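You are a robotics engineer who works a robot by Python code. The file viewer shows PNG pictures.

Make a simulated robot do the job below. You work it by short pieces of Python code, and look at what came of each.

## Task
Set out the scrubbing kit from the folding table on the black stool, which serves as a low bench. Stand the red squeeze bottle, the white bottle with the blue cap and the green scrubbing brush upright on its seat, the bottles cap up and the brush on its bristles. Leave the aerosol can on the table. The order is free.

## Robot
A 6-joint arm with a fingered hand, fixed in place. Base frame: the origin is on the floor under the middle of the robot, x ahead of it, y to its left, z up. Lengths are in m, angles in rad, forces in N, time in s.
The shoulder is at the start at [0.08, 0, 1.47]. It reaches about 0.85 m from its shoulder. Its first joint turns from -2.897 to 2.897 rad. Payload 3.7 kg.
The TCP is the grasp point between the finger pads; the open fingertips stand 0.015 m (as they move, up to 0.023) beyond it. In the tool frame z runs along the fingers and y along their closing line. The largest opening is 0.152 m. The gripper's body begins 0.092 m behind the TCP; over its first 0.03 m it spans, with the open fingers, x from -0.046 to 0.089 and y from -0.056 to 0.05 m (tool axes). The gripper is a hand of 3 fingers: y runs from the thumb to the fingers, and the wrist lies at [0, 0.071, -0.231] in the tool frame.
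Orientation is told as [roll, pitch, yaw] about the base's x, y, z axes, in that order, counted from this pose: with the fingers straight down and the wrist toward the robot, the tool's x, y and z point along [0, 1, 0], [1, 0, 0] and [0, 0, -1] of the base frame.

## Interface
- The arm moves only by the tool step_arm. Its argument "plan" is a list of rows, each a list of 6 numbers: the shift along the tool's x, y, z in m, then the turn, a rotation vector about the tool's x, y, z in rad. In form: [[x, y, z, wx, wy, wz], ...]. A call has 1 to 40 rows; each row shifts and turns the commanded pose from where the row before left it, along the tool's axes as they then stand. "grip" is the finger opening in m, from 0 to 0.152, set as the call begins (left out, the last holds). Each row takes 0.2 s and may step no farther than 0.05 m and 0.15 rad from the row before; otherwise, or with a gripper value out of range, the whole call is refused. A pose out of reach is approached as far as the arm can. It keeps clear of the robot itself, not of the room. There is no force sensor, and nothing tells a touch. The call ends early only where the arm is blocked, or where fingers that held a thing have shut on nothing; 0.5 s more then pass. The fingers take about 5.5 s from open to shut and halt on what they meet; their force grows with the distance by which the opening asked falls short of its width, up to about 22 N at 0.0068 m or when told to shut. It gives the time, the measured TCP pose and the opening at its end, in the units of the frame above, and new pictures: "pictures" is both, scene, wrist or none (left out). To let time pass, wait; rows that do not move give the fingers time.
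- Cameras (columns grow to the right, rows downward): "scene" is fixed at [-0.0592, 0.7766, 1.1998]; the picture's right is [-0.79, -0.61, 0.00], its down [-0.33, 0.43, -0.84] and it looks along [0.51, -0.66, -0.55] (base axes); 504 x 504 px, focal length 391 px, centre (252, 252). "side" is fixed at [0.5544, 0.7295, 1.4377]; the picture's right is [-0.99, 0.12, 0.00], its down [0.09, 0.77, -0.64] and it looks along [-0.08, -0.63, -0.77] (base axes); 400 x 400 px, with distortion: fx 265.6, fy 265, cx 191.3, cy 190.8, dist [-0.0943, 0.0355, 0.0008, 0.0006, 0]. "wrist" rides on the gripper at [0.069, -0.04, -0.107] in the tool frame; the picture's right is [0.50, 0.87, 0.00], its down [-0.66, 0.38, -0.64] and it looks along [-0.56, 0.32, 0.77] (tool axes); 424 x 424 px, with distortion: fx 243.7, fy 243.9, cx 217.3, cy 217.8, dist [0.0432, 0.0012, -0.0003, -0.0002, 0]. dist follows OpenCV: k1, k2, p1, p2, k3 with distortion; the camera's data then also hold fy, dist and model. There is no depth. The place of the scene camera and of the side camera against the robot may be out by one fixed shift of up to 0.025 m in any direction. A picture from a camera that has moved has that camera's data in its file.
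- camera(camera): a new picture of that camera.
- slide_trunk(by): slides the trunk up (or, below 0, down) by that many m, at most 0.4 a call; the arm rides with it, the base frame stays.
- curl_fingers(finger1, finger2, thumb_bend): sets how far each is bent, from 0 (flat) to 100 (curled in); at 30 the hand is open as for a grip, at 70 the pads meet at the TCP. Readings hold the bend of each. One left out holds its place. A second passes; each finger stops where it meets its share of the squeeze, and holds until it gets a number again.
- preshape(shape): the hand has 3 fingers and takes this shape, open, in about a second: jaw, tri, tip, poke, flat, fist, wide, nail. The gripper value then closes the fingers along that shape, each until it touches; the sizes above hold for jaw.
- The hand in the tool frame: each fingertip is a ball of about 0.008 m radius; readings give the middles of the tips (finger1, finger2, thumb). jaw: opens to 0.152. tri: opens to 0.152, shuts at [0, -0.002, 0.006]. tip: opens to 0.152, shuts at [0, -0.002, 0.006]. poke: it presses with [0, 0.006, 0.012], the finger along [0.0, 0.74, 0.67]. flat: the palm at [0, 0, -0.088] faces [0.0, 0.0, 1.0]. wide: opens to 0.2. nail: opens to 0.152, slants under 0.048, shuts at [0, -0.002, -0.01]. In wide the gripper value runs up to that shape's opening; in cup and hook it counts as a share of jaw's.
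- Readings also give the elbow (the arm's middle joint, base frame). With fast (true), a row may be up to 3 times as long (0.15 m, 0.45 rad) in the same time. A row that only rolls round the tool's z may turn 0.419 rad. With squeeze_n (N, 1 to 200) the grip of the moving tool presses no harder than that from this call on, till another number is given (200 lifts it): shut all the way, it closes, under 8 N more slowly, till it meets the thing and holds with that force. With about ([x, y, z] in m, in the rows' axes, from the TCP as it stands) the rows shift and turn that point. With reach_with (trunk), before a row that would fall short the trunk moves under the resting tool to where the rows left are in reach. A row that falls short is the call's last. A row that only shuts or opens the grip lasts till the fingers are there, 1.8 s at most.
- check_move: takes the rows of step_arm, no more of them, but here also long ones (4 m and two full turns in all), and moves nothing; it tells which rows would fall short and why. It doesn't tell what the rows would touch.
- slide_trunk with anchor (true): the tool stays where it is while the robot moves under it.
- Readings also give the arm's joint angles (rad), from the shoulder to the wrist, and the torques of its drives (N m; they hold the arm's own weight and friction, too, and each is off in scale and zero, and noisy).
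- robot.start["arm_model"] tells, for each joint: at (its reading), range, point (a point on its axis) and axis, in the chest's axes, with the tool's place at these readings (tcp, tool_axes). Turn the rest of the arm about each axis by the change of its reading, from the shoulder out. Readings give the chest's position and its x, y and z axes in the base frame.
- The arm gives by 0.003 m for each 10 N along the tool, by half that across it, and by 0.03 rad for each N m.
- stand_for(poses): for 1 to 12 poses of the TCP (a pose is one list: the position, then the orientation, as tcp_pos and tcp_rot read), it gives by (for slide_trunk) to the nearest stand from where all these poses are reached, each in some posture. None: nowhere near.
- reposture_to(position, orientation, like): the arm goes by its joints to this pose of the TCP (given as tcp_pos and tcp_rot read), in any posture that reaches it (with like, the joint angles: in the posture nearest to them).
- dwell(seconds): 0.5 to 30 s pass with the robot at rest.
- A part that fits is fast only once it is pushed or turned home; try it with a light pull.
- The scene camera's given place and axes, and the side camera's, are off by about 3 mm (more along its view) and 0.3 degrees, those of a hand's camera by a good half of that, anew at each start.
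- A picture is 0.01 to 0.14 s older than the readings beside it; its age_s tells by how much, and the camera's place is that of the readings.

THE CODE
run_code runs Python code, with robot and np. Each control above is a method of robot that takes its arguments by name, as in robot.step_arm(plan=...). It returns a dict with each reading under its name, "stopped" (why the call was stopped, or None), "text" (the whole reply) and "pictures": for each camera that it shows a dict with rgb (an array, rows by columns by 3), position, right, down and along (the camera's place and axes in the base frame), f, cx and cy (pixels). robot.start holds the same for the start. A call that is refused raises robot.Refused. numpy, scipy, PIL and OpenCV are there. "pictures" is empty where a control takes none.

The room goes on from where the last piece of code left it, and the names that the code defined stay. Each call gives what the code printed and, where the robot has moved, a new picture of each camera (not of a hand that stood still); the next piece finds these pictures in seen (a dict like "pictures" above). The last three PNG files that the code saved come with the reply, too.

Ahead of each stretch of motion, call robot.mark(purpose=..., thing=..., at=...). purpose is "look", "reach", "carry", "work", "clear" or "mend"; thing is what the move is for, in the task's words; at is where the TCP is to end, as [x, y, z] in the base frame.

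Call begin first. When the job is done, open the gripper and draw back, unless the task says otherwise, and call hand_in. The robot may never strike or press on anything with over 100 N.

Request:
begin()

```text
The code runs in /workdir/runs/start0.
t: 0.0
tcp_pos: [0.3297, 0.0123, 0.7982]
tcp_rot: [0.001, 0.0, 0.001]
grip_width: 0.152
shape: jaw
bend: [30.0, 30.0, 30.0]
fingertips: [[0.0727, 0.0424, 0.0058], [-0.0732, 0.0412, 0.0056], [0.0004, -0.0846, 0.006]]
joint angles: [-0.035, 0.131, 0.0, 1.155, 0.024, -1.984, 0.037]
joint torques: [-0.24, 6.79, 0.29, 3.12, 0.07, -0.49, -0.02]
elbow: [0.1589, 0.0036, 1.1364]
trunk travel left (down, up): [-0.83, 0.01]
chest position: [0.0007, -0.0, 1.47]
chest axes: [[1.0, 0.0, 0.0], [0.0, 1.0, 0.0], [0.0, 0.0, 1.0]]
at 0 s; pictures: scene, wrist, side
```

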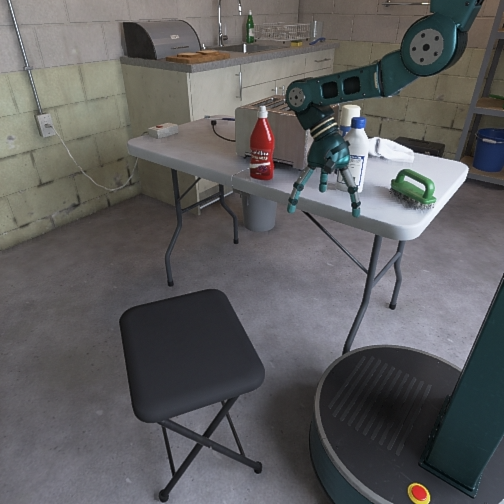

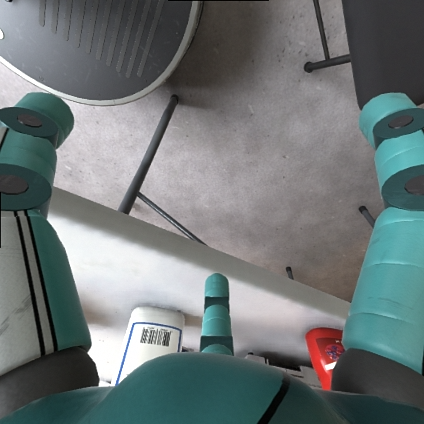

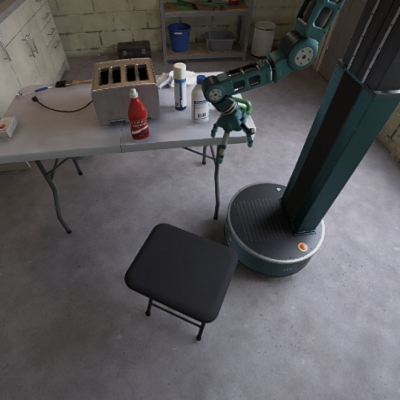

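```python
import cv2, json
from PIL import Image
s=robot.start
print({k:v for k,v in s.items() if k not in('pictures','text')})
P=s['pictures']
for k,v in P.items():
    print(k,{a:b for a,b in v.items() if a!='rgb'})
def crop(pic,x0,y0,x1,y1,sc,name,grid=10):
    im=pic['rgb'] if isinstance(pic,dict) else pic
    c=cv2.resize(np.ascontiguousarray(im[y0:y1,x0:x1]),None,fx=sc,fy=sc,interpolation=cv2.INTER_CUBIC)
    if grid:
        for x in range((x0//grid+1)*grid,x1,grid):
            X=int((x-x0+.5)*sc); cv2.line(c,(X,0),(X,6),(255,255,0),1)
            if x%(2*grid)==0: cv2.putText(c,str(x),(X-12,18),0,0.4,(255,255,0),1)
        for y in range((y0//grid+1)*grid,y1,grid):
            Y=int((y-y0+.5)*sc); cv2.line(c,(0,Y),(6,Y),(255,255,0),1)
            if y%(2*grid)==0: cv2.putText(c,str(y),(8,Y+4),0,0.4,(255,255,0),1)
    Image.fromarray(c).save(name)
crop(P['scene'],220,80,470,250,5,'a.png')
crop(P['side'],80,45,270,170,6,'b.png')
crop(P['wrist'],0,0,424,424,2.5,'c.png',20)
```

```text
{'stopped': None, 't': 0.0, 'tcp_pos': [0.3297, 0.0123, 0.7982], 'tcp_rot': [0.001, 0.0, 0.001], 'grip_width': 0.152, 'shape': 'jaw', 'bend': [30.0, 30.0, 30.0], 'fingertips': [[0.0727, 0.0424, 0.0058], [-0.0732, 0.0412, 0.0056], [0.0004, -0.0846, 0.006]], 'joint angles': [-0.035, 0.131, 0.0, 1.155, 0.024, -1.984, 0.037], 'joint torques': [-0.24, 6.79, 0.29, 3.12, 0.07, -0.49, -0.02], 'elbow': [0.1589, 0.0036, 1.1364], 'trunk travel left (down, up)': [-0.83, 0.01], 'chest position': [0.0007, -0.0, 1.47], 'chest axes': [[1.0, 0.0, 0.0], [0.0, 1.0, 0.0], [0.0, 0.0, 1.0]], 'arm_model': {'at': [-0.03473, 0.1302, 0.0, 1.15611, 0.02409, -1.98374, 0.03595], 'range': [[-2.86234, 2.86234], [-1.15192, 2.16421], [0.0, 0.0], [0.03491, 2.56563], [-2.86234, 2.86234], [-2.00713, 0.95993], [-3.00197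, 3.00197]], 'point': [[0.08, 0.0, 0.0983], [0.08, 0.0, 0.0001], [0.0933, 0.0005, -0.1015], [0.159, 0.0027, -0.3338], [0.2295, 0.0052, -0.391], [0.4002, 0.0111, -0.4409], [0.3552, 0.0111, -0.4946]], 'axis': [[0.0, 0.0, -1.0], [0.0348, -0.9994, 0.0], [0.0, 0.0, 0.0], [0.0348, -0.9994, 0.0], [0.9592, 0.0334, -0.2807], [0.028, -0.9993, -0.0231], [-0.6427, -0.0003, -0.7661]], 'slides': [False, False, False, False, False, False, False], 'tcp': [0.3295, 0.0111, -0.6715], 'tool_axes': [[-0.0004, 1.0, 0.0], [1.0, 0.0004, 0.0001], [0.0001, 0.0, -1.0]]}}
scene {'position': array([-0.0592,  0.7766,  1.1998]), 'right': array([-0.7914, -0.6112,  0.    ]), 'down': array([-0.3339,  0.4323, -0.8377]), 'along': array([ 0.512 , -0.663 , -0.5462]), 'f': 391.0, 'cx': 252.0, 'cy': 252.0, 'age_s': 0.088}
wrist {'position': array([0.2887, 0.0793, 0.9045]), 'right': array([8.654e-01, 5.010e-01, 3.000e-04]), 'down': array([ 0.3831, -0.6622,  0.6441]), 'along': array([ 0.3229, -0.5573, -0.765 ]), 'f': 243.7, 'cx': 217.3, 'cy': 217.8, 'fy': 243.9, 'dist': array([ 0.0432,  0.0012, -0.0003, -0.0002,  0.    ]), 'model': 'radial', 'age_s': 0.032}
side {'position': array([0.5544, 0.7295, 1.4377]), 'right': array([-0.9924,  0.1227,  0.    ]), 'down': array([ 0.0948,  0.7666, -0.6351]), 'along': array([-0.0779, -0.6303, -0.7724]), 'f': 265.6, 'cx': 191.3, 'cy': 190.8, 'fy': 265.0, 'dist': array([-0.0943,  0.0355,  0.0008,  0.0006,  0.    ]), 'model': 'radial', 'age_s': 0.07}
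at 0 s; pictures: a.png, b.png, c.png
```

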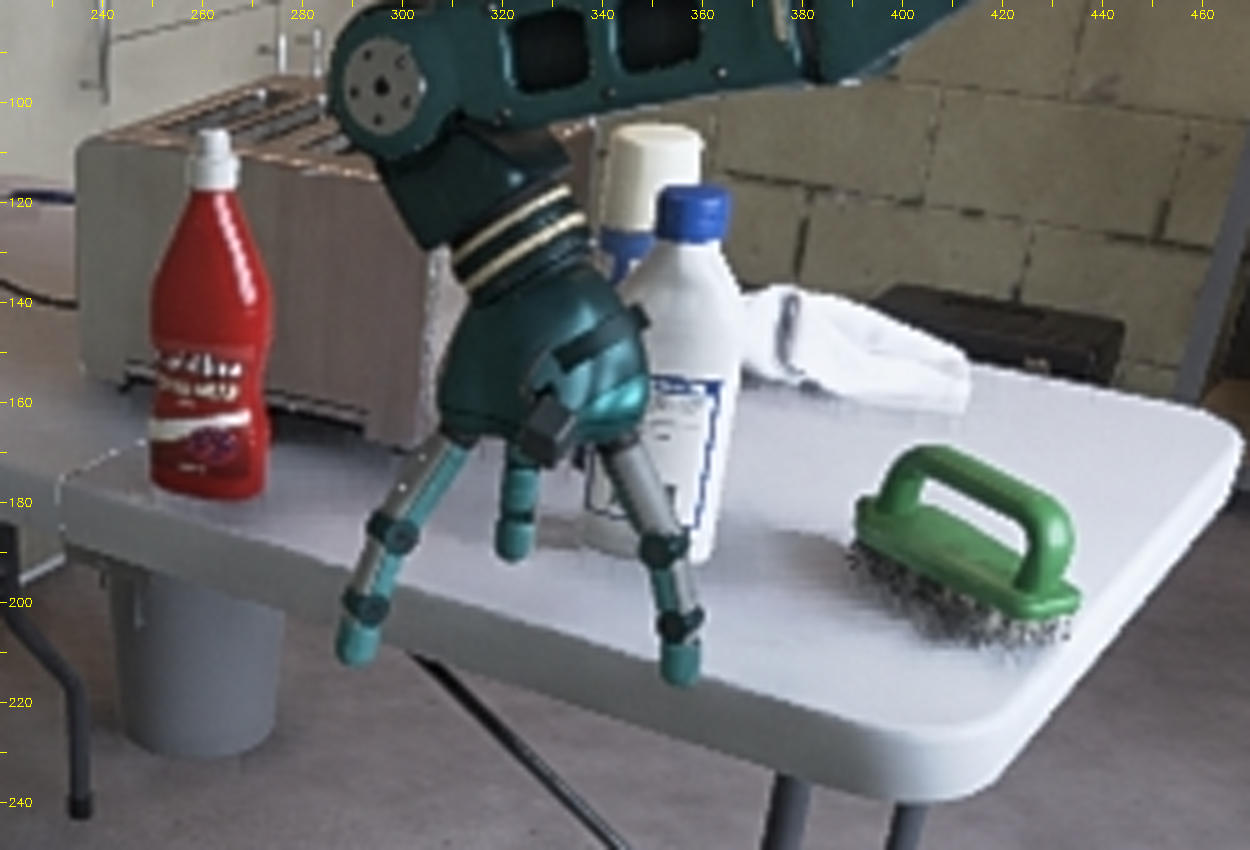

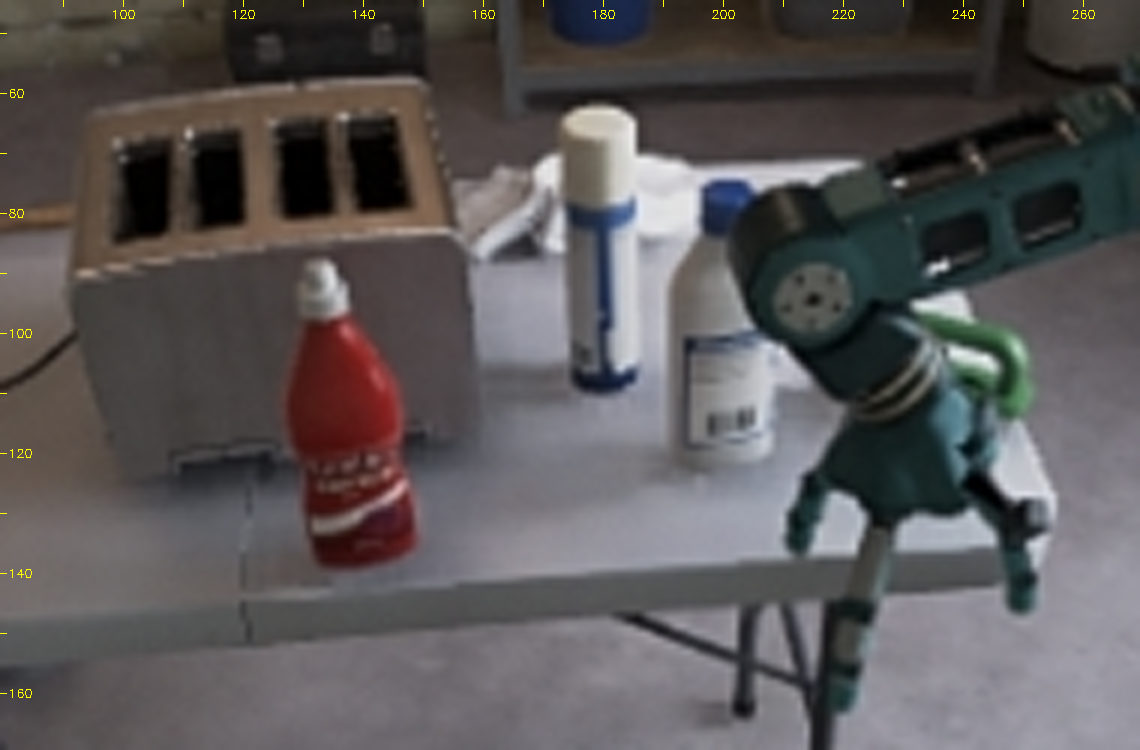

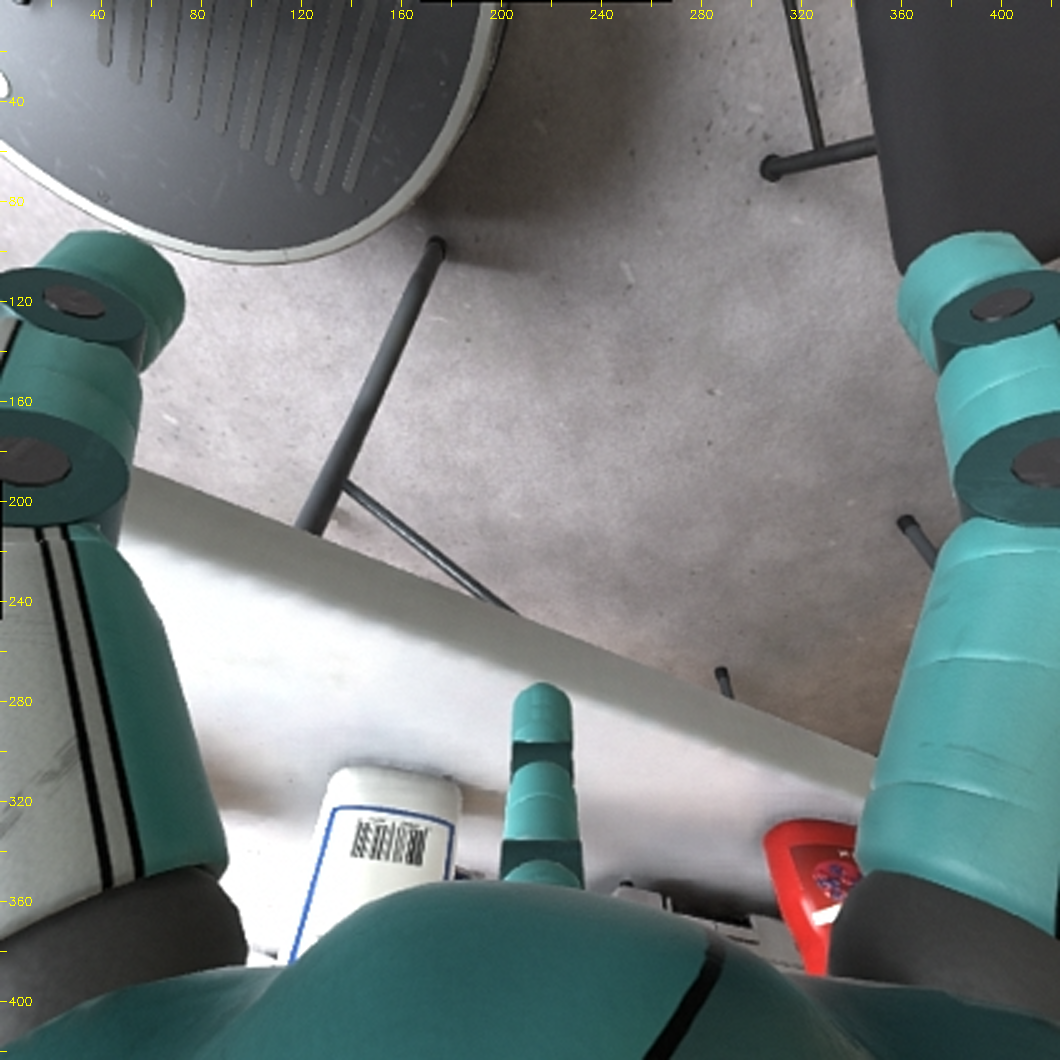

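```python
from scipy.spatial.transform import Rotation as Rot
from scipy.optimize import least_squares
R0=np.array([[0,1,0],[1,0,0],[0,0,-1.]]).T
def Rof(rpy): return Rot.from_euler('xyz',rpy).as_matrix()@R0
def rpyof(R): return Rot.from_matrix(R@R0.T).as_euler('xyz')
OFF={'scene':np.zeros(3),'side':np.zeros(3),'wrist':np.zeros(3)}
def cname(c): return {504:'scene',400:'side',424:'wrist'}[c['rgb'].shape[0]]
def K(c): return np.array([[c['f'],0,c['cx']],[0,c.get('fy',c['f']),c['cy']],[0,0,1.]])
def RC(c): return np.array([c['right'],c['down'],c['along']])
def cpos(c): return np.array(c['position'])+OFF[cname(c)]
def proj(c,p):
    p=np.atleast_2d(np.array(p,float)); q=(p-cpos(c))@RC(c).T
    uv,_=cv2.projectPoints(q,np.zeros(3),np.zeros(3),K(c),np.array(c.get('dist',np.zeros(5)),float))
    return uv.reshape(-1,2).squeeze()
def ray(c,uv):
    n=cv2.undistortPoints(np.array([[uv]],float),K(c),np.array(c.get('dist',np.zeros(5)),float)).ravel()
    d=RC(c).T@np.array([n[0],n[1],1.]); return cpos(c),d/np.linalg.norm(d)
def onz(c,uv,z):
    o,d=ray(c,uv); return o+d*(z-o[2])/d[2]
def tri(*obs):
    A=np.zeros((3,3));b=np.zeros(3);rs=[ray(c,uv) for c,uv in obs]
    for o,d in rs:
        M=np.eye(3)-np.outer(d,d);A+=M;b+=M@o
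    p=np.linalg.solve(A,b)
    return p.round(4),[round(float(np.linalg.norm(np.cross(p-o,d))),4) for o,d in rs]
def tips(r): return np.array(r['tcp_pos'])+np.array(r['fingertips'])@Rof(r['tcp_rot']).T
np.set_printoptions(precision=4,suppress=True)
T=tips(s);print(T)
for k in P: print(k,proj(P[k],T))
def a(X,Y): return (220+X/5-.5,80+Y/5-.5)
def b(X,Y): return (80+X/6-.5,45+Y/6-.5)
def c(X,Y): return (X/2.5-.5,Y/2.5-.5)
print('obs scene',a(357,648),a(514,545),a(680,667))
print('obs side',b(843,698),b(798,541),b(1020,598))
sc,sd,wr=P['scene'],P['side'],P['wrist']
print('red top',tri((sc,a(212,132)),(sd,b(319,265))))
print('blue top',tri((sc,a(695,191)),(sd,b(728,189))))
print('can top',tri((sc,a(657,131)),(sd,b(598,121))))
crop(sc,100,270,290,504,4,'a.png')
crop(sd,110,210,250,350,7,'b.png')
```

```text
[[ 0.372   0.085   0.7925]
 [ 0.371  -0.0609  0.7925]
 [ 0.2451  0.0126  0.7922]]
scene [[287.2958 207.8922]
 [319.1611 187.55  ]
 [351.9077 212.0462]]
wrist [[388.8687 116.8497]
 [218.515  284.9005]
 [ 53.8877 114.6419]]
side [[220.6959 161.5862]
 [213.5461 135.1115]
 [250.5565 145.2208]]
obs scene (290.9, 209.1) (322.3, 188.5) (355.5, 212.9)
obs side (220.0, 160.83333333333331) (212.5, 134.66666666666669) (249.5, 144.16666666666669)
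red top (array([ 0.66  , -0.2036,  0.9283]), [0.0007, 0.0007])
blue top (array([ 0.3894, -0.2901,  0.9175]), [0.0004, 0.0004])
can top (array([ 0.4671, -0.4025,  0.9187]), [0.0009, 0.0009])
at 0 s; pictures: a.png, b.png
```

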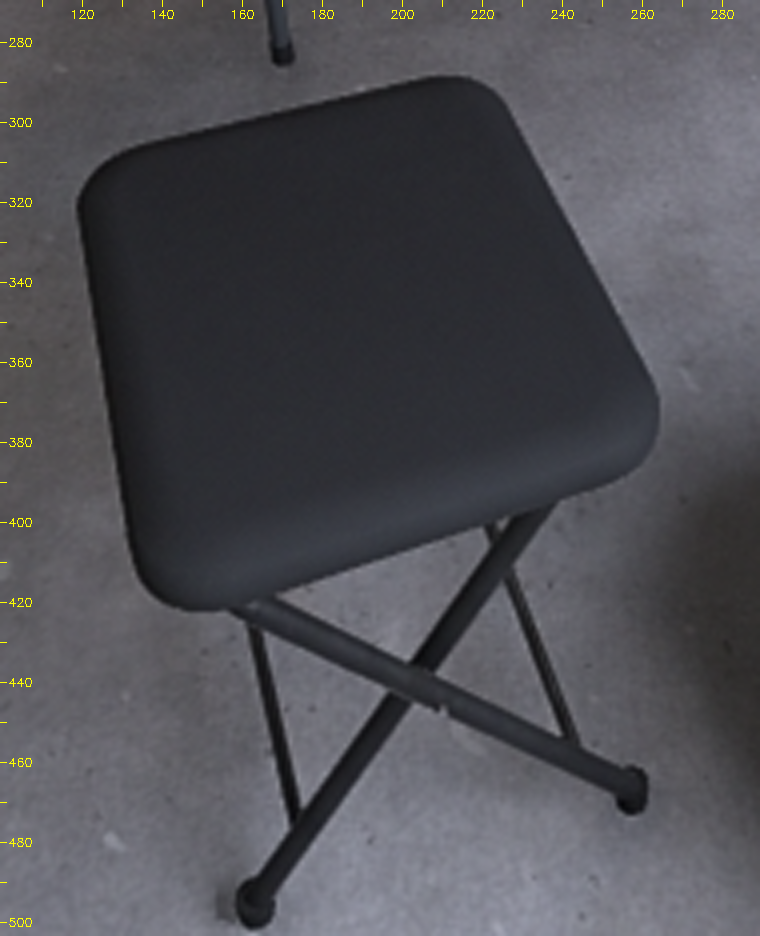

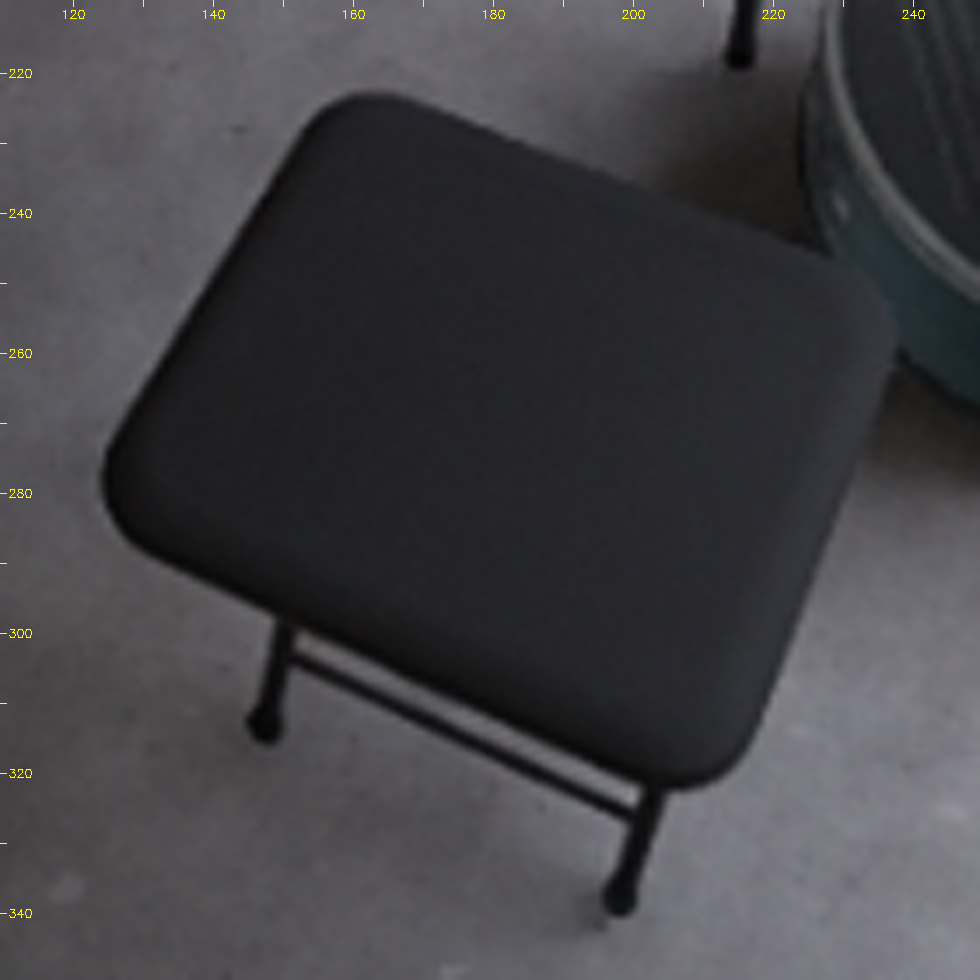

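```python
obs_sc=np.array([a(357,648),a(514,545),a(680,667)]);obs_sd=np.array([b(843,698),b(798,541),b(1020,598)])
def f(d):
    OFF['scene']=d;OFF['side']=d
    return np.r_[(proj(sc,T)-obs_sc).ravel(),(proj(sd,T)-obs_sd).ravel()]
r=least_squares(f,np.zeros(3));print(r.x,f(r.x))
def a2(X,Y): return (100+X/4-.5,270+Y/4-.5)
def b2(X,Y): return (110+X/7-.5,210+Y/7-.5)
print('foot',tri((sc,a2(255,903)),(sd,b2(620,898))))
print('foot2',tri((sc,a2(632,790)),(wr,c(772,168))))
print('tablefoot',tri((sd,b2(739,55)),(wr,c(436,248))))
print('red top',tri((sc,a(212,132)),(sd,b(319,265))))
print('blue top',tri((sc,a(695,191)),(sd,b(728,189))))
print('can top',tri((sc,a(657,131)),(sd,b(598,121))))
print('barcode',tri((sd,b(731,420)),(wr,c(388,843))))
print('table seam',tri((sc,a(58,487)),(sd,b(246,592))))
# stool contours
def contour(cam,seed,thr,box):
    g=cv2.resize(cam['rgb'].astype(np.float32).mean(2),None,fx=4,fy=4,interpolation=cv2.INTER_CUBIC)
    m=(g<thr).astype(np.uint8)
    mm=np.zeros_like(m);x0,y0,x1,y1=[4*v for v in box];mm[y0:y1,x0:x1]=1;m*=mm
    m=cv2.morphologyEx(m,cv2.MORPH_OPEN,cv2.getStructuringElement(cv2.MORPH_ELLIPSE,(61,61)))
    n,l=cv2.connectedComponents(m);m=(l==l[seed[1]*4,seed[0]*4]).astype(np.uint8)
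    cs,_=cv2.findContours(m,cv2.RETR_EXTERNAL,cv2.CHAIN_APPROX_NONE)
    return (cs[0][:,0,:]+.5)/4-.5
print(sc['rgb'][285:310,170].mean(1),sd['rgb'][222:238,185].mean(1),sd['rgb'][300:315,170].mean(1))
def enh(cam,g): return np.clip(cam['rgb'].astype(float)*g,0,255).astype(np.uint8)
crop(enh(sc,2.8),100,270,290,440,5,'a.png')
crop(enh(sd,3.5),110,210,250,350,7,'b.png')
crop(sc,375,155,450,220,14,'c.png',5)
```

```text
[0.0013 0.0152 0.0084] [ 0.2726 -0.1305 -0.0716  0.3065 -0.6498  0.179   0.0304 -0.5539  0.5532
 -0.3191 -0.0551  0.0934]
foot (array([ 0.4922,  0.501 , -0.0051]), [0.0005, 0.0005])
foot2 (array([ 0.5598,  0.1169, -0.2864]), [0.1404, 0.1404])
tablefoot (array([ 0.279 , -0.1997, -0.0119]), [0.0027, 0.0027])
red top (array([ 0.6613, -0.1884,  0.9368]), [0.0007, 0.0007])
blue top (array([ 0.3908, -0.2749,  0.926 ]), [0.0004, 0.0004])
can top (array([ 0.4684, -0.3873,  0.9272]), [0.0009, 0.0009])
barcode (array([ 0.3861, -0.2594,  0.7505]), [0.0004, 0.0004])
table seam (array([ 0.7498, -0.1465,  0.7085]), [0.0067, 0.0067])
[23.6667 46.6667 85.     81.6667 78.     80.6667 85.     80.3333 78.6667
 82.3333 86.3333 84.6667 69.     30.3333 27.3333 33.3333 38.     36.3333
 37.6667 38.6667 39.6667 39.3333 38.6667 39.6667 39.6667] [92.3333 92.     91.3333 91.     94.3333 92.6667 89.     91.6667 74.6667
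 43.3333 39.3333 40.3333 38.     37.3333 38.     39.3333] [28.6667 27.3333 24.     23.3333 20.6667 16.6667 12.6667 22.3333 68.
 93.     88.3333 53.6667 21.     29.     82.6667]
at 0 s; pictures: a.png, b.png, c.png
```

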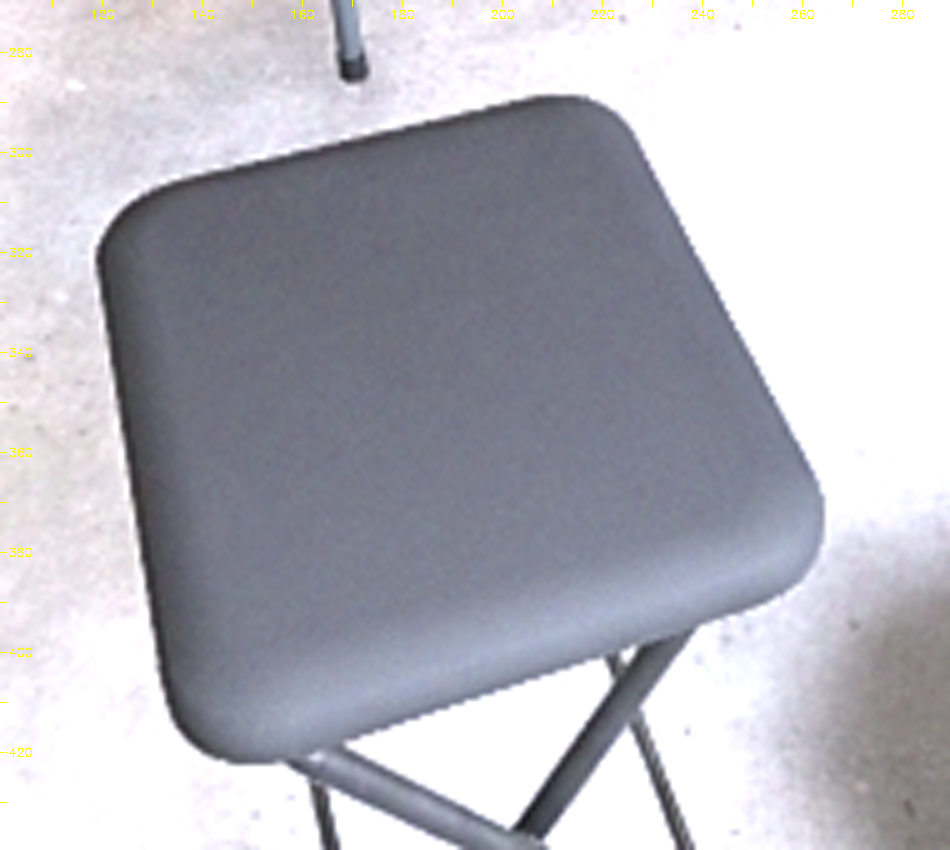

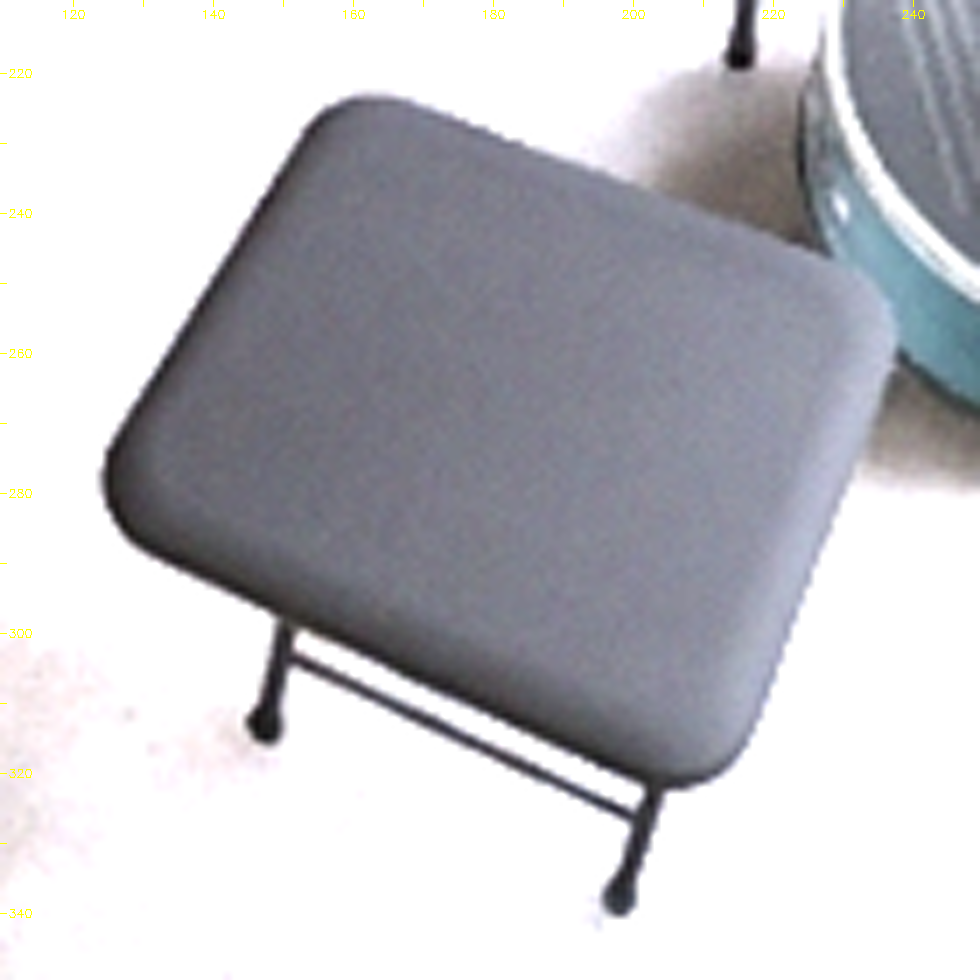

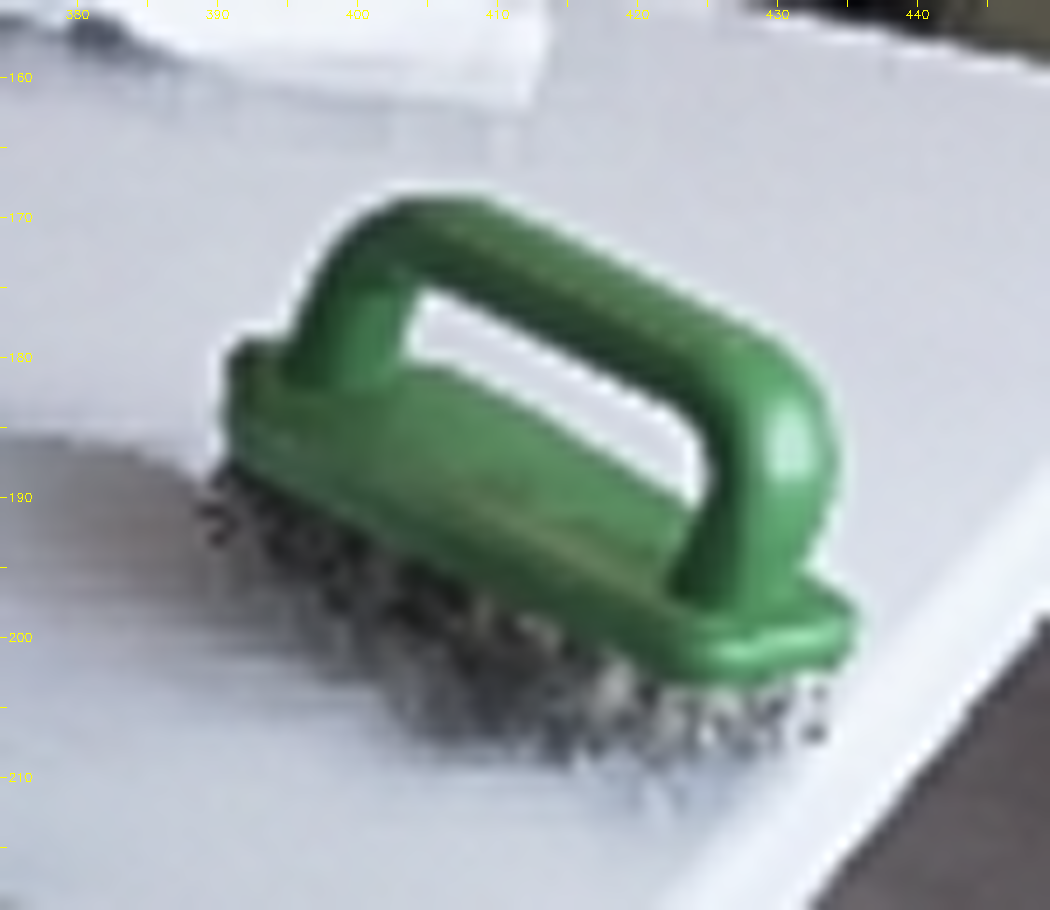

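```python
for nm,cam,uv in [('sc near',sc,a2(255,903)),('sc right',sc,a2(632,790)),('sd near',sd,b2(620,898)),('sd left',sd,b2(264,723)),('wr',wr,c(772,168))]:
    print(nm,onz(cam,uv,0.013))
print('table foot',onz(sd,b2(739,58),0.01),onz(wr,c(436,246),0.01))
print('table foot L',onz(sc,a2(283,56),0.01),onz(wr,c(906,523),0.01),onz(sd,(68.5,231),0.01))
print('table foot LB',onz(sc,(236,241),0.01),onz(wr,c(722,674),0.01),onz(sd,(80,173),0.01))
Csc=contour(sc,(190,350),62,(110,287,272,425));Csd=contour(sd,(180,270),58,(120,220,238,325))
Csd=Csd[~((Csd[:,0]>198)&(Csd[:,1]<278))]
def stoolpts(p):
    x,y,yaw,A,B,r,zt,e,h,ez=p
    th=np.linspace(0,np.pi/2,10);pts=[]
    prof=[(r-e+e*np.sin(t),zt-ez+ez*np.cos(t)) for t in np.linspace(0,np.pi/2,8)]+[(r,zt-h)]
    for k,(sx,sy) in enumerate([(1,1),(-1,1),(-1,-1),(1,-1)]):
        for rr,z in prof:
            t=th+k*np.pi/2
            pts.append(np.c_[sx*(A-r)+rr*np.cos(t),sy*(B-r)+rr*np.sin(t),np.full(len(t),z)])
    return np.vstack(pts)@Rot.from_euler('z',yaw).as_matrix().T+[x,y,0]
from scipy.spatial import ConvexHull
def sild(cam,pts,C):
    h=ConvexHull(proj(cam,pts));return (C@h.equations[:,:2].T+h.equations[:,2]).max(1)
Cwr=np.array([c(856,5),c(866,80),c(878,170),c(892,250)])
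def fs(p):
    pts=stoolpts(p);return np.r_[sild(sc,pts,Csc[::12]),sild(sd,pts,Csd[::10]),sild(wr,pts,Cwr),(p[7]-.025)/.005,(p[9]-.02)/.005]
r=least_squares(fs,[.55,.3,-.5,.18,.16,.04,.45,.025,.035,.02],loss='soft_l1',f_scale=.5,x_scale=.01);print(r.x,np.std(r.fun),r.fun[-6:]);SP=r.x
def overlay(cam,ptsl,box,scale,name,g=1):
    x0,y0,x1,y1=box
    im=cv2.resize(np.ascontiguousarray(enh(cam,g)[y0:y1,x0:x1]),None,fx=scale,fy=scale,interpolation=cv2.INTER_CUBIC)
    for u,v in np.atleast_2d(proj(cam,ptsl)):
        if abs(u)<2000 and abs(v)<2000: cv2.circle(im,(int((u-x0+.5)*scale),int((v-y0+.5)*scale)),2,(255,0,255),-1)
    Image.fromarray(im).save(name)
crop(sc,240,95,290,190,11,'a.png',5)
crop(enh(sd,1.5),115,80,165,150,14,'b.png',5)
crop(wr,100,280,360,400,5,'c.png',10)
```

```text
sc near [0.484  0.5059 0.013 ]
sc right [0.3188 0.2767 0.013 ]
sd near [0.4929 0.5036 0.013 ]
sd left [0.7364 0.3554 0.013 ]
wr [0.6028 0.1002 0.013 ]
table foot [ 0.2861 -0.1836  0.01  ] [ 0.2759 -0.1894  0.01  ]
table foot L [ 1.2124 -0.1852  0.01  ] [ 1.2133 -0.193   0.01  ] [ 1.2251 -0.1948  0.01  ]
table foot LB [ 1.2118 -0.6988  0.01  ] [ 1.2169 -0.7024  0.01  ] [ 1.2232 -0.7037  0.01  ]
[ 0.5462  0.3053 -0.5252  0.1864  0.1606  0.0359  0.4499  0.0293  0.0177
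  0.0177] 2.114492509718132 [ 9.5453  9.6222  9.7146  8.4755  0.8599 -0.4537]
at 0 s; pictures: a.png, b.png, c.png
```

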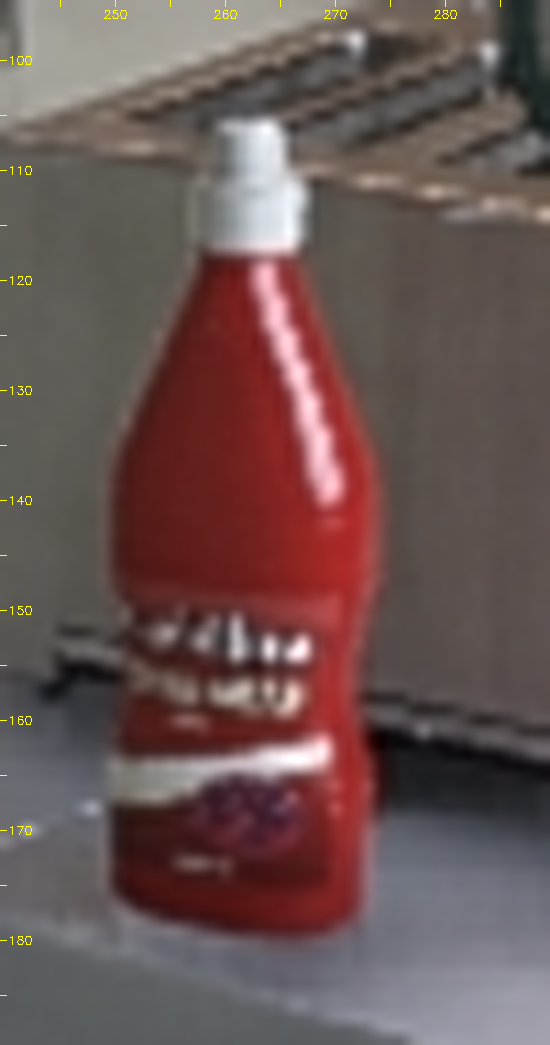

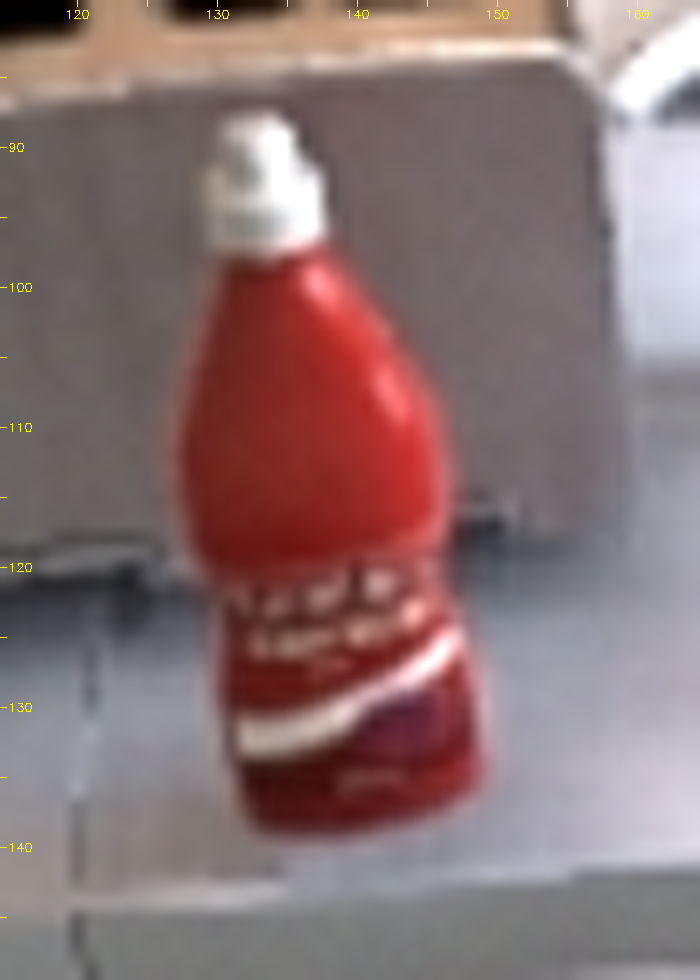

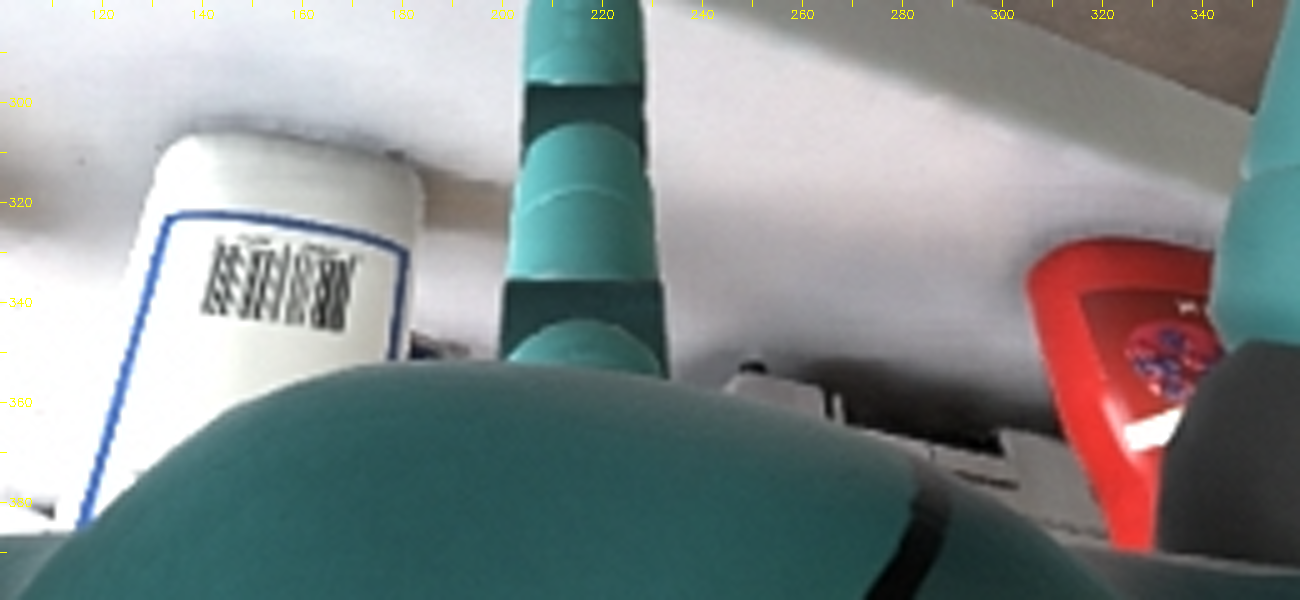

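```python
Csc=np.array([a2(*p) for p in [(78,207),(88,176),(130,149),(200,131),(300,106),(400,82),(450,75),(490,86),(512,115),(560,208),(610,303),(652,383),(660,415),(650,455),(615,481),(560,498),(450,533),(350,566),(290,586),(200,610),(160,599),(134,560),(120,470),(100,345),(88,275)]])
Csd=np.array([b2(*p) for p in [(372,92),(415,100),(500,134),(600,173),(700,212),(800,251),(870,285),(896,340),(875,415),(830,540),(790,650),(752,745),(720,780),(680,790),(600,762),(500,716),(400,669),(320,631),(200,578),(135,545),(102,482),(115,435),(170,348),(240,236),(305,132),(335,102)]])
import copy
CAL={'scene':np.r_[OFF['scene'],0,0,0],'side':np.r_[OFF['side'],0,0,0],'wrist':np.zeros(6)}
def RC(c):
    M=np.array([c['right'],c['down'],c['along']]); return Rot.from_rotvec(CAL[cname(c)][3:]).as_matrix()@M
def cpos(c):
    n=cname(c);d=CAL[n][:3]
    if n=='wrist': d=np.array([c['right'],c['down'],c['along']]).T@d
    return np.array(c['position'])+d
known=[(sc,T,obs_sc),(sd,T,obs_sd)]
def w5(X,Y): return (100+X/5-.5,280+Y/5-.5)
ties=[([(sc,a2(255,903)),(sd,b2(620,898))],0.013),
 ([(sd,b2(739,57)),(wr,c(436,248))],0.012),
 ([(sc,a2(283,55)),(wr,c(906,523))],0.012),
 ([(sc,a(212,132)),(sd,b(319,265))],None),([(sc,a(695,191)),(sd,b(728,189))],None),([(sc,a(657,131)),(sd,b(598,121))],None),
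 ([(sd,b(731,420)),(wr,w5(280,285))],None),
 ([(sc,(240+247/11-.5,95+812/11-.5)),(sd,(115+398/14-.5,80+722/14-.5)),(wr,w5(1175,360))],None)]
def setcal(x):
    CAL['scene']=np.r_[x[0:3]+x[3:6],x[6:9]];CAL['side']=np.r_[x[0:3]+x[9:12],x[12:15]];CAL['wrist']=x[15:21]
def fb(x):
    setcal(x)
    res=[x[0:3]/.015,x[3:6]/.003,x[6:9]/.004,x[9:12]/.003,x[12:15]/.004,x[15:18]/.0017,x[18:21]/.0025]
    for cam,p,o in known: res.append((proj(cam,p)-o).ravel()/.5)
    p=x[21:31];pts=stoolpts(p)
    res+=[sild(sc,pts,Csc)/.7,sild(sd,pts,Csd)/.7,[(p[7]-.025)/.008,(p[9]-.02)/.008]]
    for cam,C in stoolw: res.append(sild(cam,pts,C)/.7)
    for i,(o,z) in enumerate(ties):
        q=x[31+3*i:34+3*i]
        for cam,uv in o: res.append((proj(cam,q)-uv)/.5)
        if z is not None: res.append([(q[2]-z)/.003])
    return np.concatenate(res)
stoolw=[(wr,Cwr)]
def bundle():
    x0=np.r_[[0,.015,.01],np.zeros(18),[.546,.305,-.525,.186,.16,.04,.45,.025,.04,.02],np.concatenate([tri(*o)[0] for o,z in ties])]
    r=least_squares(fb,x0,x_scale=.01,loss='soft_l1');setcal(r.x)
    sig=np.sqrt(np.diag(np.linalg.pinv(r.jac.T@r.jac)))
    print(CAL,'\nstool',r.x[21:31],sig[21:31],'\n',r.x[31:].reshape(-1,3),np.std(r.fun),np.abs(r.fun).max());return r
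r=bundle();SP=r.x[21:31];print(r.fun.round(1))
```

```text
{'scene': array([ 0.0069,  0.0034,  0.0006, -0.001 , -0.0001,  0.0003]), 'side': array([ 0.0044,  0.0069,  0.0014, -0.0006, -0.0056,  0.0012]), 'wrist': array([ 0.002 ,  0.0001, -0.0012, -0.0003, -0.0003, -0.0007])} 
stool [ 0.5356  0.3019 -0.5394  0.1941  0.1584  0.0473  0.4521  0.0235  0.0286
  0.0229] [0.0019 0.0023 0.0046 0.0015 0.0012 0.0026 0.0041 0.0079 0.0042 0.0061] 
 [[ 0.4875  0.495   0.0126]
 [ 0.2789 -0.1891  0.0115]
 [ 1.2122 -0.1912  0.0127]
 [ 0.6586 -0.1887  0.9333]
 [ 0.3904 -0.2731  0.9236]
 [ 0.467  -0.384   0.9251]
 [ 0.3862 -0.2508  0.7544]
 [ 0.6447 -0.1755  0.7467]] 0.3732929965061578 1.3913471246741869
[ 0.4  0.3  0.1  0.5 -0.5 -0.1 -0.3 -0.   0.1 -0.4  0.6  0.1 -0.2 -1.4
  0.3  1.2  0.1 -0.7 -0.1 -0.1 -0.3 -0.6 -0.5 -0.3 -0.1 -0.3  0.3  0.1
 -0.5  0.8 -0.5  0.3  0.6  0.6  0.5 -0.4 -0.   0.5  0.6 -0.3 -0.   0.2
 -0.1 -0.1 -0.1 -0.2  0.4  0.6  0.2 -0.3 -0.3 -0.2 -0.   0.   0.1 -0.1
  0.2  0.6 -0.1  0.2 -0.  -0.2 -0.3 -0.5 -0.4 -0.1  0.1  0.2  0.2 -0.3
  0.  -0.2 -0.5 -0.4 -0.5 -0.6  0.  -0.2  0.1  0.2 -0.1 -0.3 -0.5 -0.3
 -0.2  0.4  0.   0.4  0.8 -0.8 -0.4  0.1  0.2 -0.7 -0.1  0.4 -0.4  0.3
 -0.  -0.2 -0.7 -0.1 -0.6 -0.1  0.2  0.2 -0.3 -0.1  0.5  0.1 -0.2 -0.1
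  0.3 -0.   0.1  0.  -0.1 -0.1  0.3 -0.1  0.1  0.6  0.4 -0.3 -0.1  0.2
  0.1]
at 0 s; pictures: none, as the robot has not moved
```

```python
def zat(cam,uv,xy):
    o,d=ray(cam,uv);t=((np.array(xy)-o[:2])@d[:2])/(d[:2]@d[:2]);return o+t*d
def r11(X,Y): return (240+X/11-.5,95+Y/11-.5)
def s14(X,Y): return (115+X/14-.5,80+Y/14-.5)
def c14(X,Y): return (375+X/14-.5,155+Y/14-.5)
RED=np.array([.6586,-.1887]);WH=np.array([.3904,-.2731])
for n,p in [('nozzle L',(216,140)),('nozzle R',(286,140)),('cap top L',(193,183)),('cap top R',(306,183)),('cap bot L',(193,243)),('cap bot R',(305,243))]: print(n,zat(sc,r11(*p),RED))
for n,p in [('capL',(659,193)),('capR',(730,193)),('botL',(654,233)),('botR',(724,235)),('shoulder',(742,300))]: print(n,zat(sc,a(*p),WH))
# base outlines
def basepts(x,y,yaw,A,B,z,n=3,h=.03):
    t=np.linspace(0,2*np.pi,60,endpoint=False);o=[]
    for dz,dr in [(0,.004),(.0015,.0012),(.005,0),(h,0)]:
        o.append(np.c_[(A-dr)*np.sign(np.cos(t))*abs(np.cos(t))**(2/n),(B-dr)*np.sign(np.sin(t))*abs(np.sin(t))**(2/n),np.full(60,z+dz)])
    return np.vstack(o)@Rot.from_euler('z',yaw).as_matrix().T+[x,y,0]
Rs=np.array([r11(*p) for p in [(110,850),(112,890),(135,917),(200,932),(280,939),(340,930),(364,900),(368,850)]])
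Rd=np.array([s14(*p) for p in [(233,780),(246,820),(280,838),(340,838),(410,824),(465,803),(487,770),(486,725)]])
Rw=np.array([w5(*p) for p in [(1035,325),(1028,280),(1045,255),(1090,238),(1150,242),(1205,253)]])
def fr(p):
    pts=basepts(*p,n=2.6);return np.r_[sild(sc,pts,Rs),sild(sd,pts,Rd),sild(wr,pts,Rw),(p[:2]-RED)/.002]
r=least_squares(fr,[*RED,0,.04,.022,.71],x_scale=.01);print('red base',r.x,np.std(r.fun));RB=r.x
Ws=np.array([a(*p) for p in [(583,530),(590,548),(630,559),(700,563),(714,545)]])
Wd=np.array([b(*p) for p in [(674,450),(690,465),(730,465),(765,460),(775,440)]])
Ww=np.array([w5(*p) for p in [(148,200),(162,155),(200,135),(260,134),(330,145),(395,160),(422,185),(423,230)]])
def fw(p):
    pts=basepts(*p,n=3);return np.r_[sild(sc,pts,Ws),sild(sd,pts,Wd),sild(wr,pts,Ww),(p[:2]-WH)/.002]
r=least_squares(fw,[*WH,0,.04,.022,.71],x_scale=.01);print('white base',r.x,np.std(r.fun));WB=r.x
print('brush near post bend',tri((sc,c14(775,400)),(sd,b(1008,345))))
print('brush near post foot',tri((sc,c14(745,595)),(sd,b(1012,400))))
for z in (.78,.79,.80): print(z,onz(sc,c14(430,238),z),onz(sc,c14(735,375),z))
AM=s['arm_model'];q0=np.array(AM['at']);QR=np.array(AM['range']);JI=[0,1,3,4,5,6]
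def fk(q,h=1.47,full=False):
    R=np.eye(3);t=np.array([0.0007,0,h]);pts=[]
    for i in JI:
        ax=np.array(AM['axis'][i]);p=np.array(AM['point'][i]);pts.append(R@p+t)
        Ri=Rot.from_rotvec(ax/np.linalg.norm(ax)*(q[i]-q0[i])).as_matrix()
        t=t+R@(p-Ri@p);R=R@Ri
    o=(R@np.array(AM['tcp'])+t,R@np.array(AM['tool_axes']).T)
    return o+(np.array(pts),) if full else o
def ik(p,R,h,qi):
    def f(x):
        q=np.zeros(7);q[JI]=x;pp,RR=fk(q,h);return np.r_[pp-p,.3*Rot.from_matrix(RR@R.T).as_rotvec()]
    r=least_squares(f,np.clip(np.array(qi)[JI],QR[JI,0]+1e-3,QR[JI,1]-1e-3),bounds=(QR[JI,0],QR[JI,1]));q=np.zeros(7);q[JI]=r.x
    return q,np.linalg.norm(r.fun)
```

```text
nozzle L [ 0.6654 -0.1837  0.9291]
nozzle R [ 0.6502 -0.1948  0.9292]
cap top L [ 0.6702 -0.18    0.9179]
cap top R [ 0.6456 -0.198   0.9181]
cap bot L [ 0.6701 -0.18    0.9021]
cap bot R [ 0.6455 -0.198   0.9023]
capL [ 0.408  -0.2653  0.9212]
capR [ 0.3732 -0.28    0.9236]
botL [ 0.4078 -0.2654  0.8993]
botR [ 0.3729 -0.2801  0.9009]
shoulder [ 0.3587 -0.2853  0.8661]
red base [ 0.6588 -0.1886  0.2105  0.0386  0.0244  0.7122] 0.2676759532198875
white base [ 0.3902 -0.273   0.1937  0.0398  0.0276  0.7138] 0.45469222975253637
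brush near post bend (array([ 0.1696, -0.2874,  0.7827]), [0.0009, 0.0009])
brush near post foot (array([ 0.1637, -0.2719,  0.7469]), [0.0035, 0.0035])
0.78 [ 0.2534 -0.339   0.78  ] [ 0.1811 -0.3043  0.78  ]
0.79 [ 0.2461 -0.3124  0.79  ] [ 0.1755 -0.2785  0.79  ]
0.8 [ 0.2388 -0.2858  0.8   ] [ 0.17   -0.2527  0.8   ]
at 0 s; pictures: none, as the robot has not moved
```

```python
SC=SP[:2];U=np.array([np.cos(SP[2]),np.sin(SP[2])]);V=np.array([-U[1],U[0]])
pl={'red':SC+.06*U+.06*V,'white':SC+.06*U-.065*V,'brush':SC-.085*U}
print(pl)
tg={'red':[*RED,.915],'redup':[*RED,.98],'white':[*WH,.915],'whiteup':[*WH,.98],'brush':[.214,-.31,.785],'brushup':[.214,-.31,.86],'pred':[*pl['red'],.655],'pwhite':[*pl['white'],.655],'pbrush':[*pl['brush'],.525]}
for n,p in tg.items():
    az=np.arctan2(p[1],p[0]-.08)
    for rel in (0,60,100,140):
        ok=[]
        for h in np.arange(.9,1.48,.03):
            qi=np.array([-az,.4,0,1.,0,-1.2,-np.radians(rel)])
            q,e=ik(np.array(p),Rof([0,0,az+np.radians(rel)]),h,qi)
            if e<1e-4: ok.append((round(h,2),q.round(2)))
        print(n,'yaw',round(np.degrees(az)+rel),'rel',rel,(ok[0][0],ok[-1][0],ok[-1][1]) if ok else None)
```

```text
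{'red': array([0.6179, 0.3226]), 'white': array([0.5537, 0.2154]), 'brush': array([0.4627, 0.3456])}
red yaw -18 rel 0 None
red yaw 42 rel 60 None
red yaw 82 rel 100 (np.float64(1.05), np.float64(1.23), array([ 0.2 ,  1.26,  0.  ,  0.38, -0.7 , -1.59, -1.66]))
red yaw 122 rel 140 (np.float64(0.93), np.float64(1.38), array([ 0.23,  0.97,  0.  ,  0.47, -0.57, -0.98, -2.15]))
redup yaw -18 rel 0 None
redup yaw 42 rel 60 None
redup yaw 82 rel 100 (np.float64(1.14), np.float64(1.29), array([ 0.2 ,  1.26,  0.  ,  0.41, -0.7 , -1.61, -1.68]))
redup yaw 122 rel 140 (np.float64(0.99), np.float64(1.44), array([ 0.23,  0.95,  0.  ,  0.52, -0.56, -1.01, -2.17]))
white yaw -41 rel 0 None
white yaw 19 rel 60 (np.float64(1.47), np.float64(1.47), array([ 0.59,  0.49,  0.  ,  1.06, -0.58, -1.96, -1.03]))
white yaw 59 rel 100 (np.float64(1.35), np.float64(1.47), array([ 0.55,  0.33,  0.  ,  1.33, -0.7 , -1.63, -1.63]))
white yaw 99 rel 140 (np.float64(1.23), np.float64(1.47), array([ 0.6 ,  0.19,  0.  ,  1.53, -0.52, -1.25, -2.27]))
whiteup yaw -41 rel 0 None
whiteup yaw 19 rel 60 None
whiteup yaw 59 rel 100 (np.float64(1.41), np.float64(1.47), array([ 0.55,  0.34,  0.  ,  1.55, -0.72, -1.82, -1.79]))
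whiteup yaw 99 rel 140 (np.float64(1.29), np.float64(1.47), array([ 0.6 ,  0.21,  0.  ,  1.75, -0.49, -1.46, -2.39]))
brush yaw -67 rel 0 (np.float64(1.44), np.float64(1.44), array([ 1.16,  0.45,  0.  ,  0.73, -0.  , -1.88, -0.  ]))
brush yaw -7 rel 60 (np.float64(1.38), np.float64(1.47), array([ 1.  ,  0.39,  0.  ,  0.7 , -0.52, -1.58, -0.76]))
brush yaw 33 rel 100 (np.float64(1.26), np.float64(1.47), array([ 0.95,  0.2 ,  0.  ,  1.01, -0.73, -1.31, -1.3 ]))
brush yaw 73 rel 140 (np.float64(1.14), np.float64(1.47), array([ 1.01,  0.04,  0.  ,  1.21, -0.68, -0.88, -1.94]))
brushup yaw -67 rel 0 None
brushup yaw -7 rel 60 (np.float64(1.47), np.float64(1.47), array([ 1.  ,  0.26,  0.  ,  1.23, -0.56, -1.91, -0.96]))
brushup yaw 33 rel 100 (np.float64(1.32), np.float64(1.47), array([ 0.95,  0.11,  0.  ,  1.43, -0.7 , -1.57, -1.52]))
brushup yaw 73 rel 140 (np.float64(1.23), np.float64(1.47), array([ 1.01, -0.03,  0.  ,  1.59, -0.57, -1.13, -2.15]))
pred yaw 31 rel 0 None
pred yaw 91 rel 60 None
pred yaw 131 rel 100 None
pred yaw 171 rel 140 (np.float64(0.9), np.float64(1.08), array([-0.62,  1.09,  0.  ,  0.34, -0.57, -0.98, -2.15]))
pwhite yaw 24 rel 0 None
pwhite yaw 84 rel 60 (np.float64(1.11), np.float64(1.11), array([-0.54,  0.97,  0.  ,  0.5 , -0.57, -1.88, -1.  ]))
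pwhite yaw 124 rel 100 (np.float64(0.99), np.float64(1.2), array([-0.56,  0.79,  0.  ,  0.52, -0.72, -1.35, -1.43]))
pwhite yaw 164 rel 140 (np.float64(0.9), np.float64(1.26), array([-0.52,  0.65,  0.  ,  0.56, -0.69, -0.81, -1.96]))
pbrush yaw 42 rel 0 None
pbrush yaw 102 rel 60 (np.float64(0.96), np.float64(0.99), array([-0.85,  0.95,  0.  ,  0.51, -0.57, -1.87, -0.99]))
pbrush yaw 142 rel 100 (np.float64(0.9), np.float64(1.08), array([-0.87,  0.79,  0.  ,  0.48, -0.72, -1.32, -1.4 ]))
pbrush yaw 182 rel 140 (np.float64(0.9), np.float64(1.14), array([-0.83,  0.66,  0.  ,  0.5 , -0.72, -0.77, -1.91]))
at 0 s; pictures: none, as the robot has not moved
```

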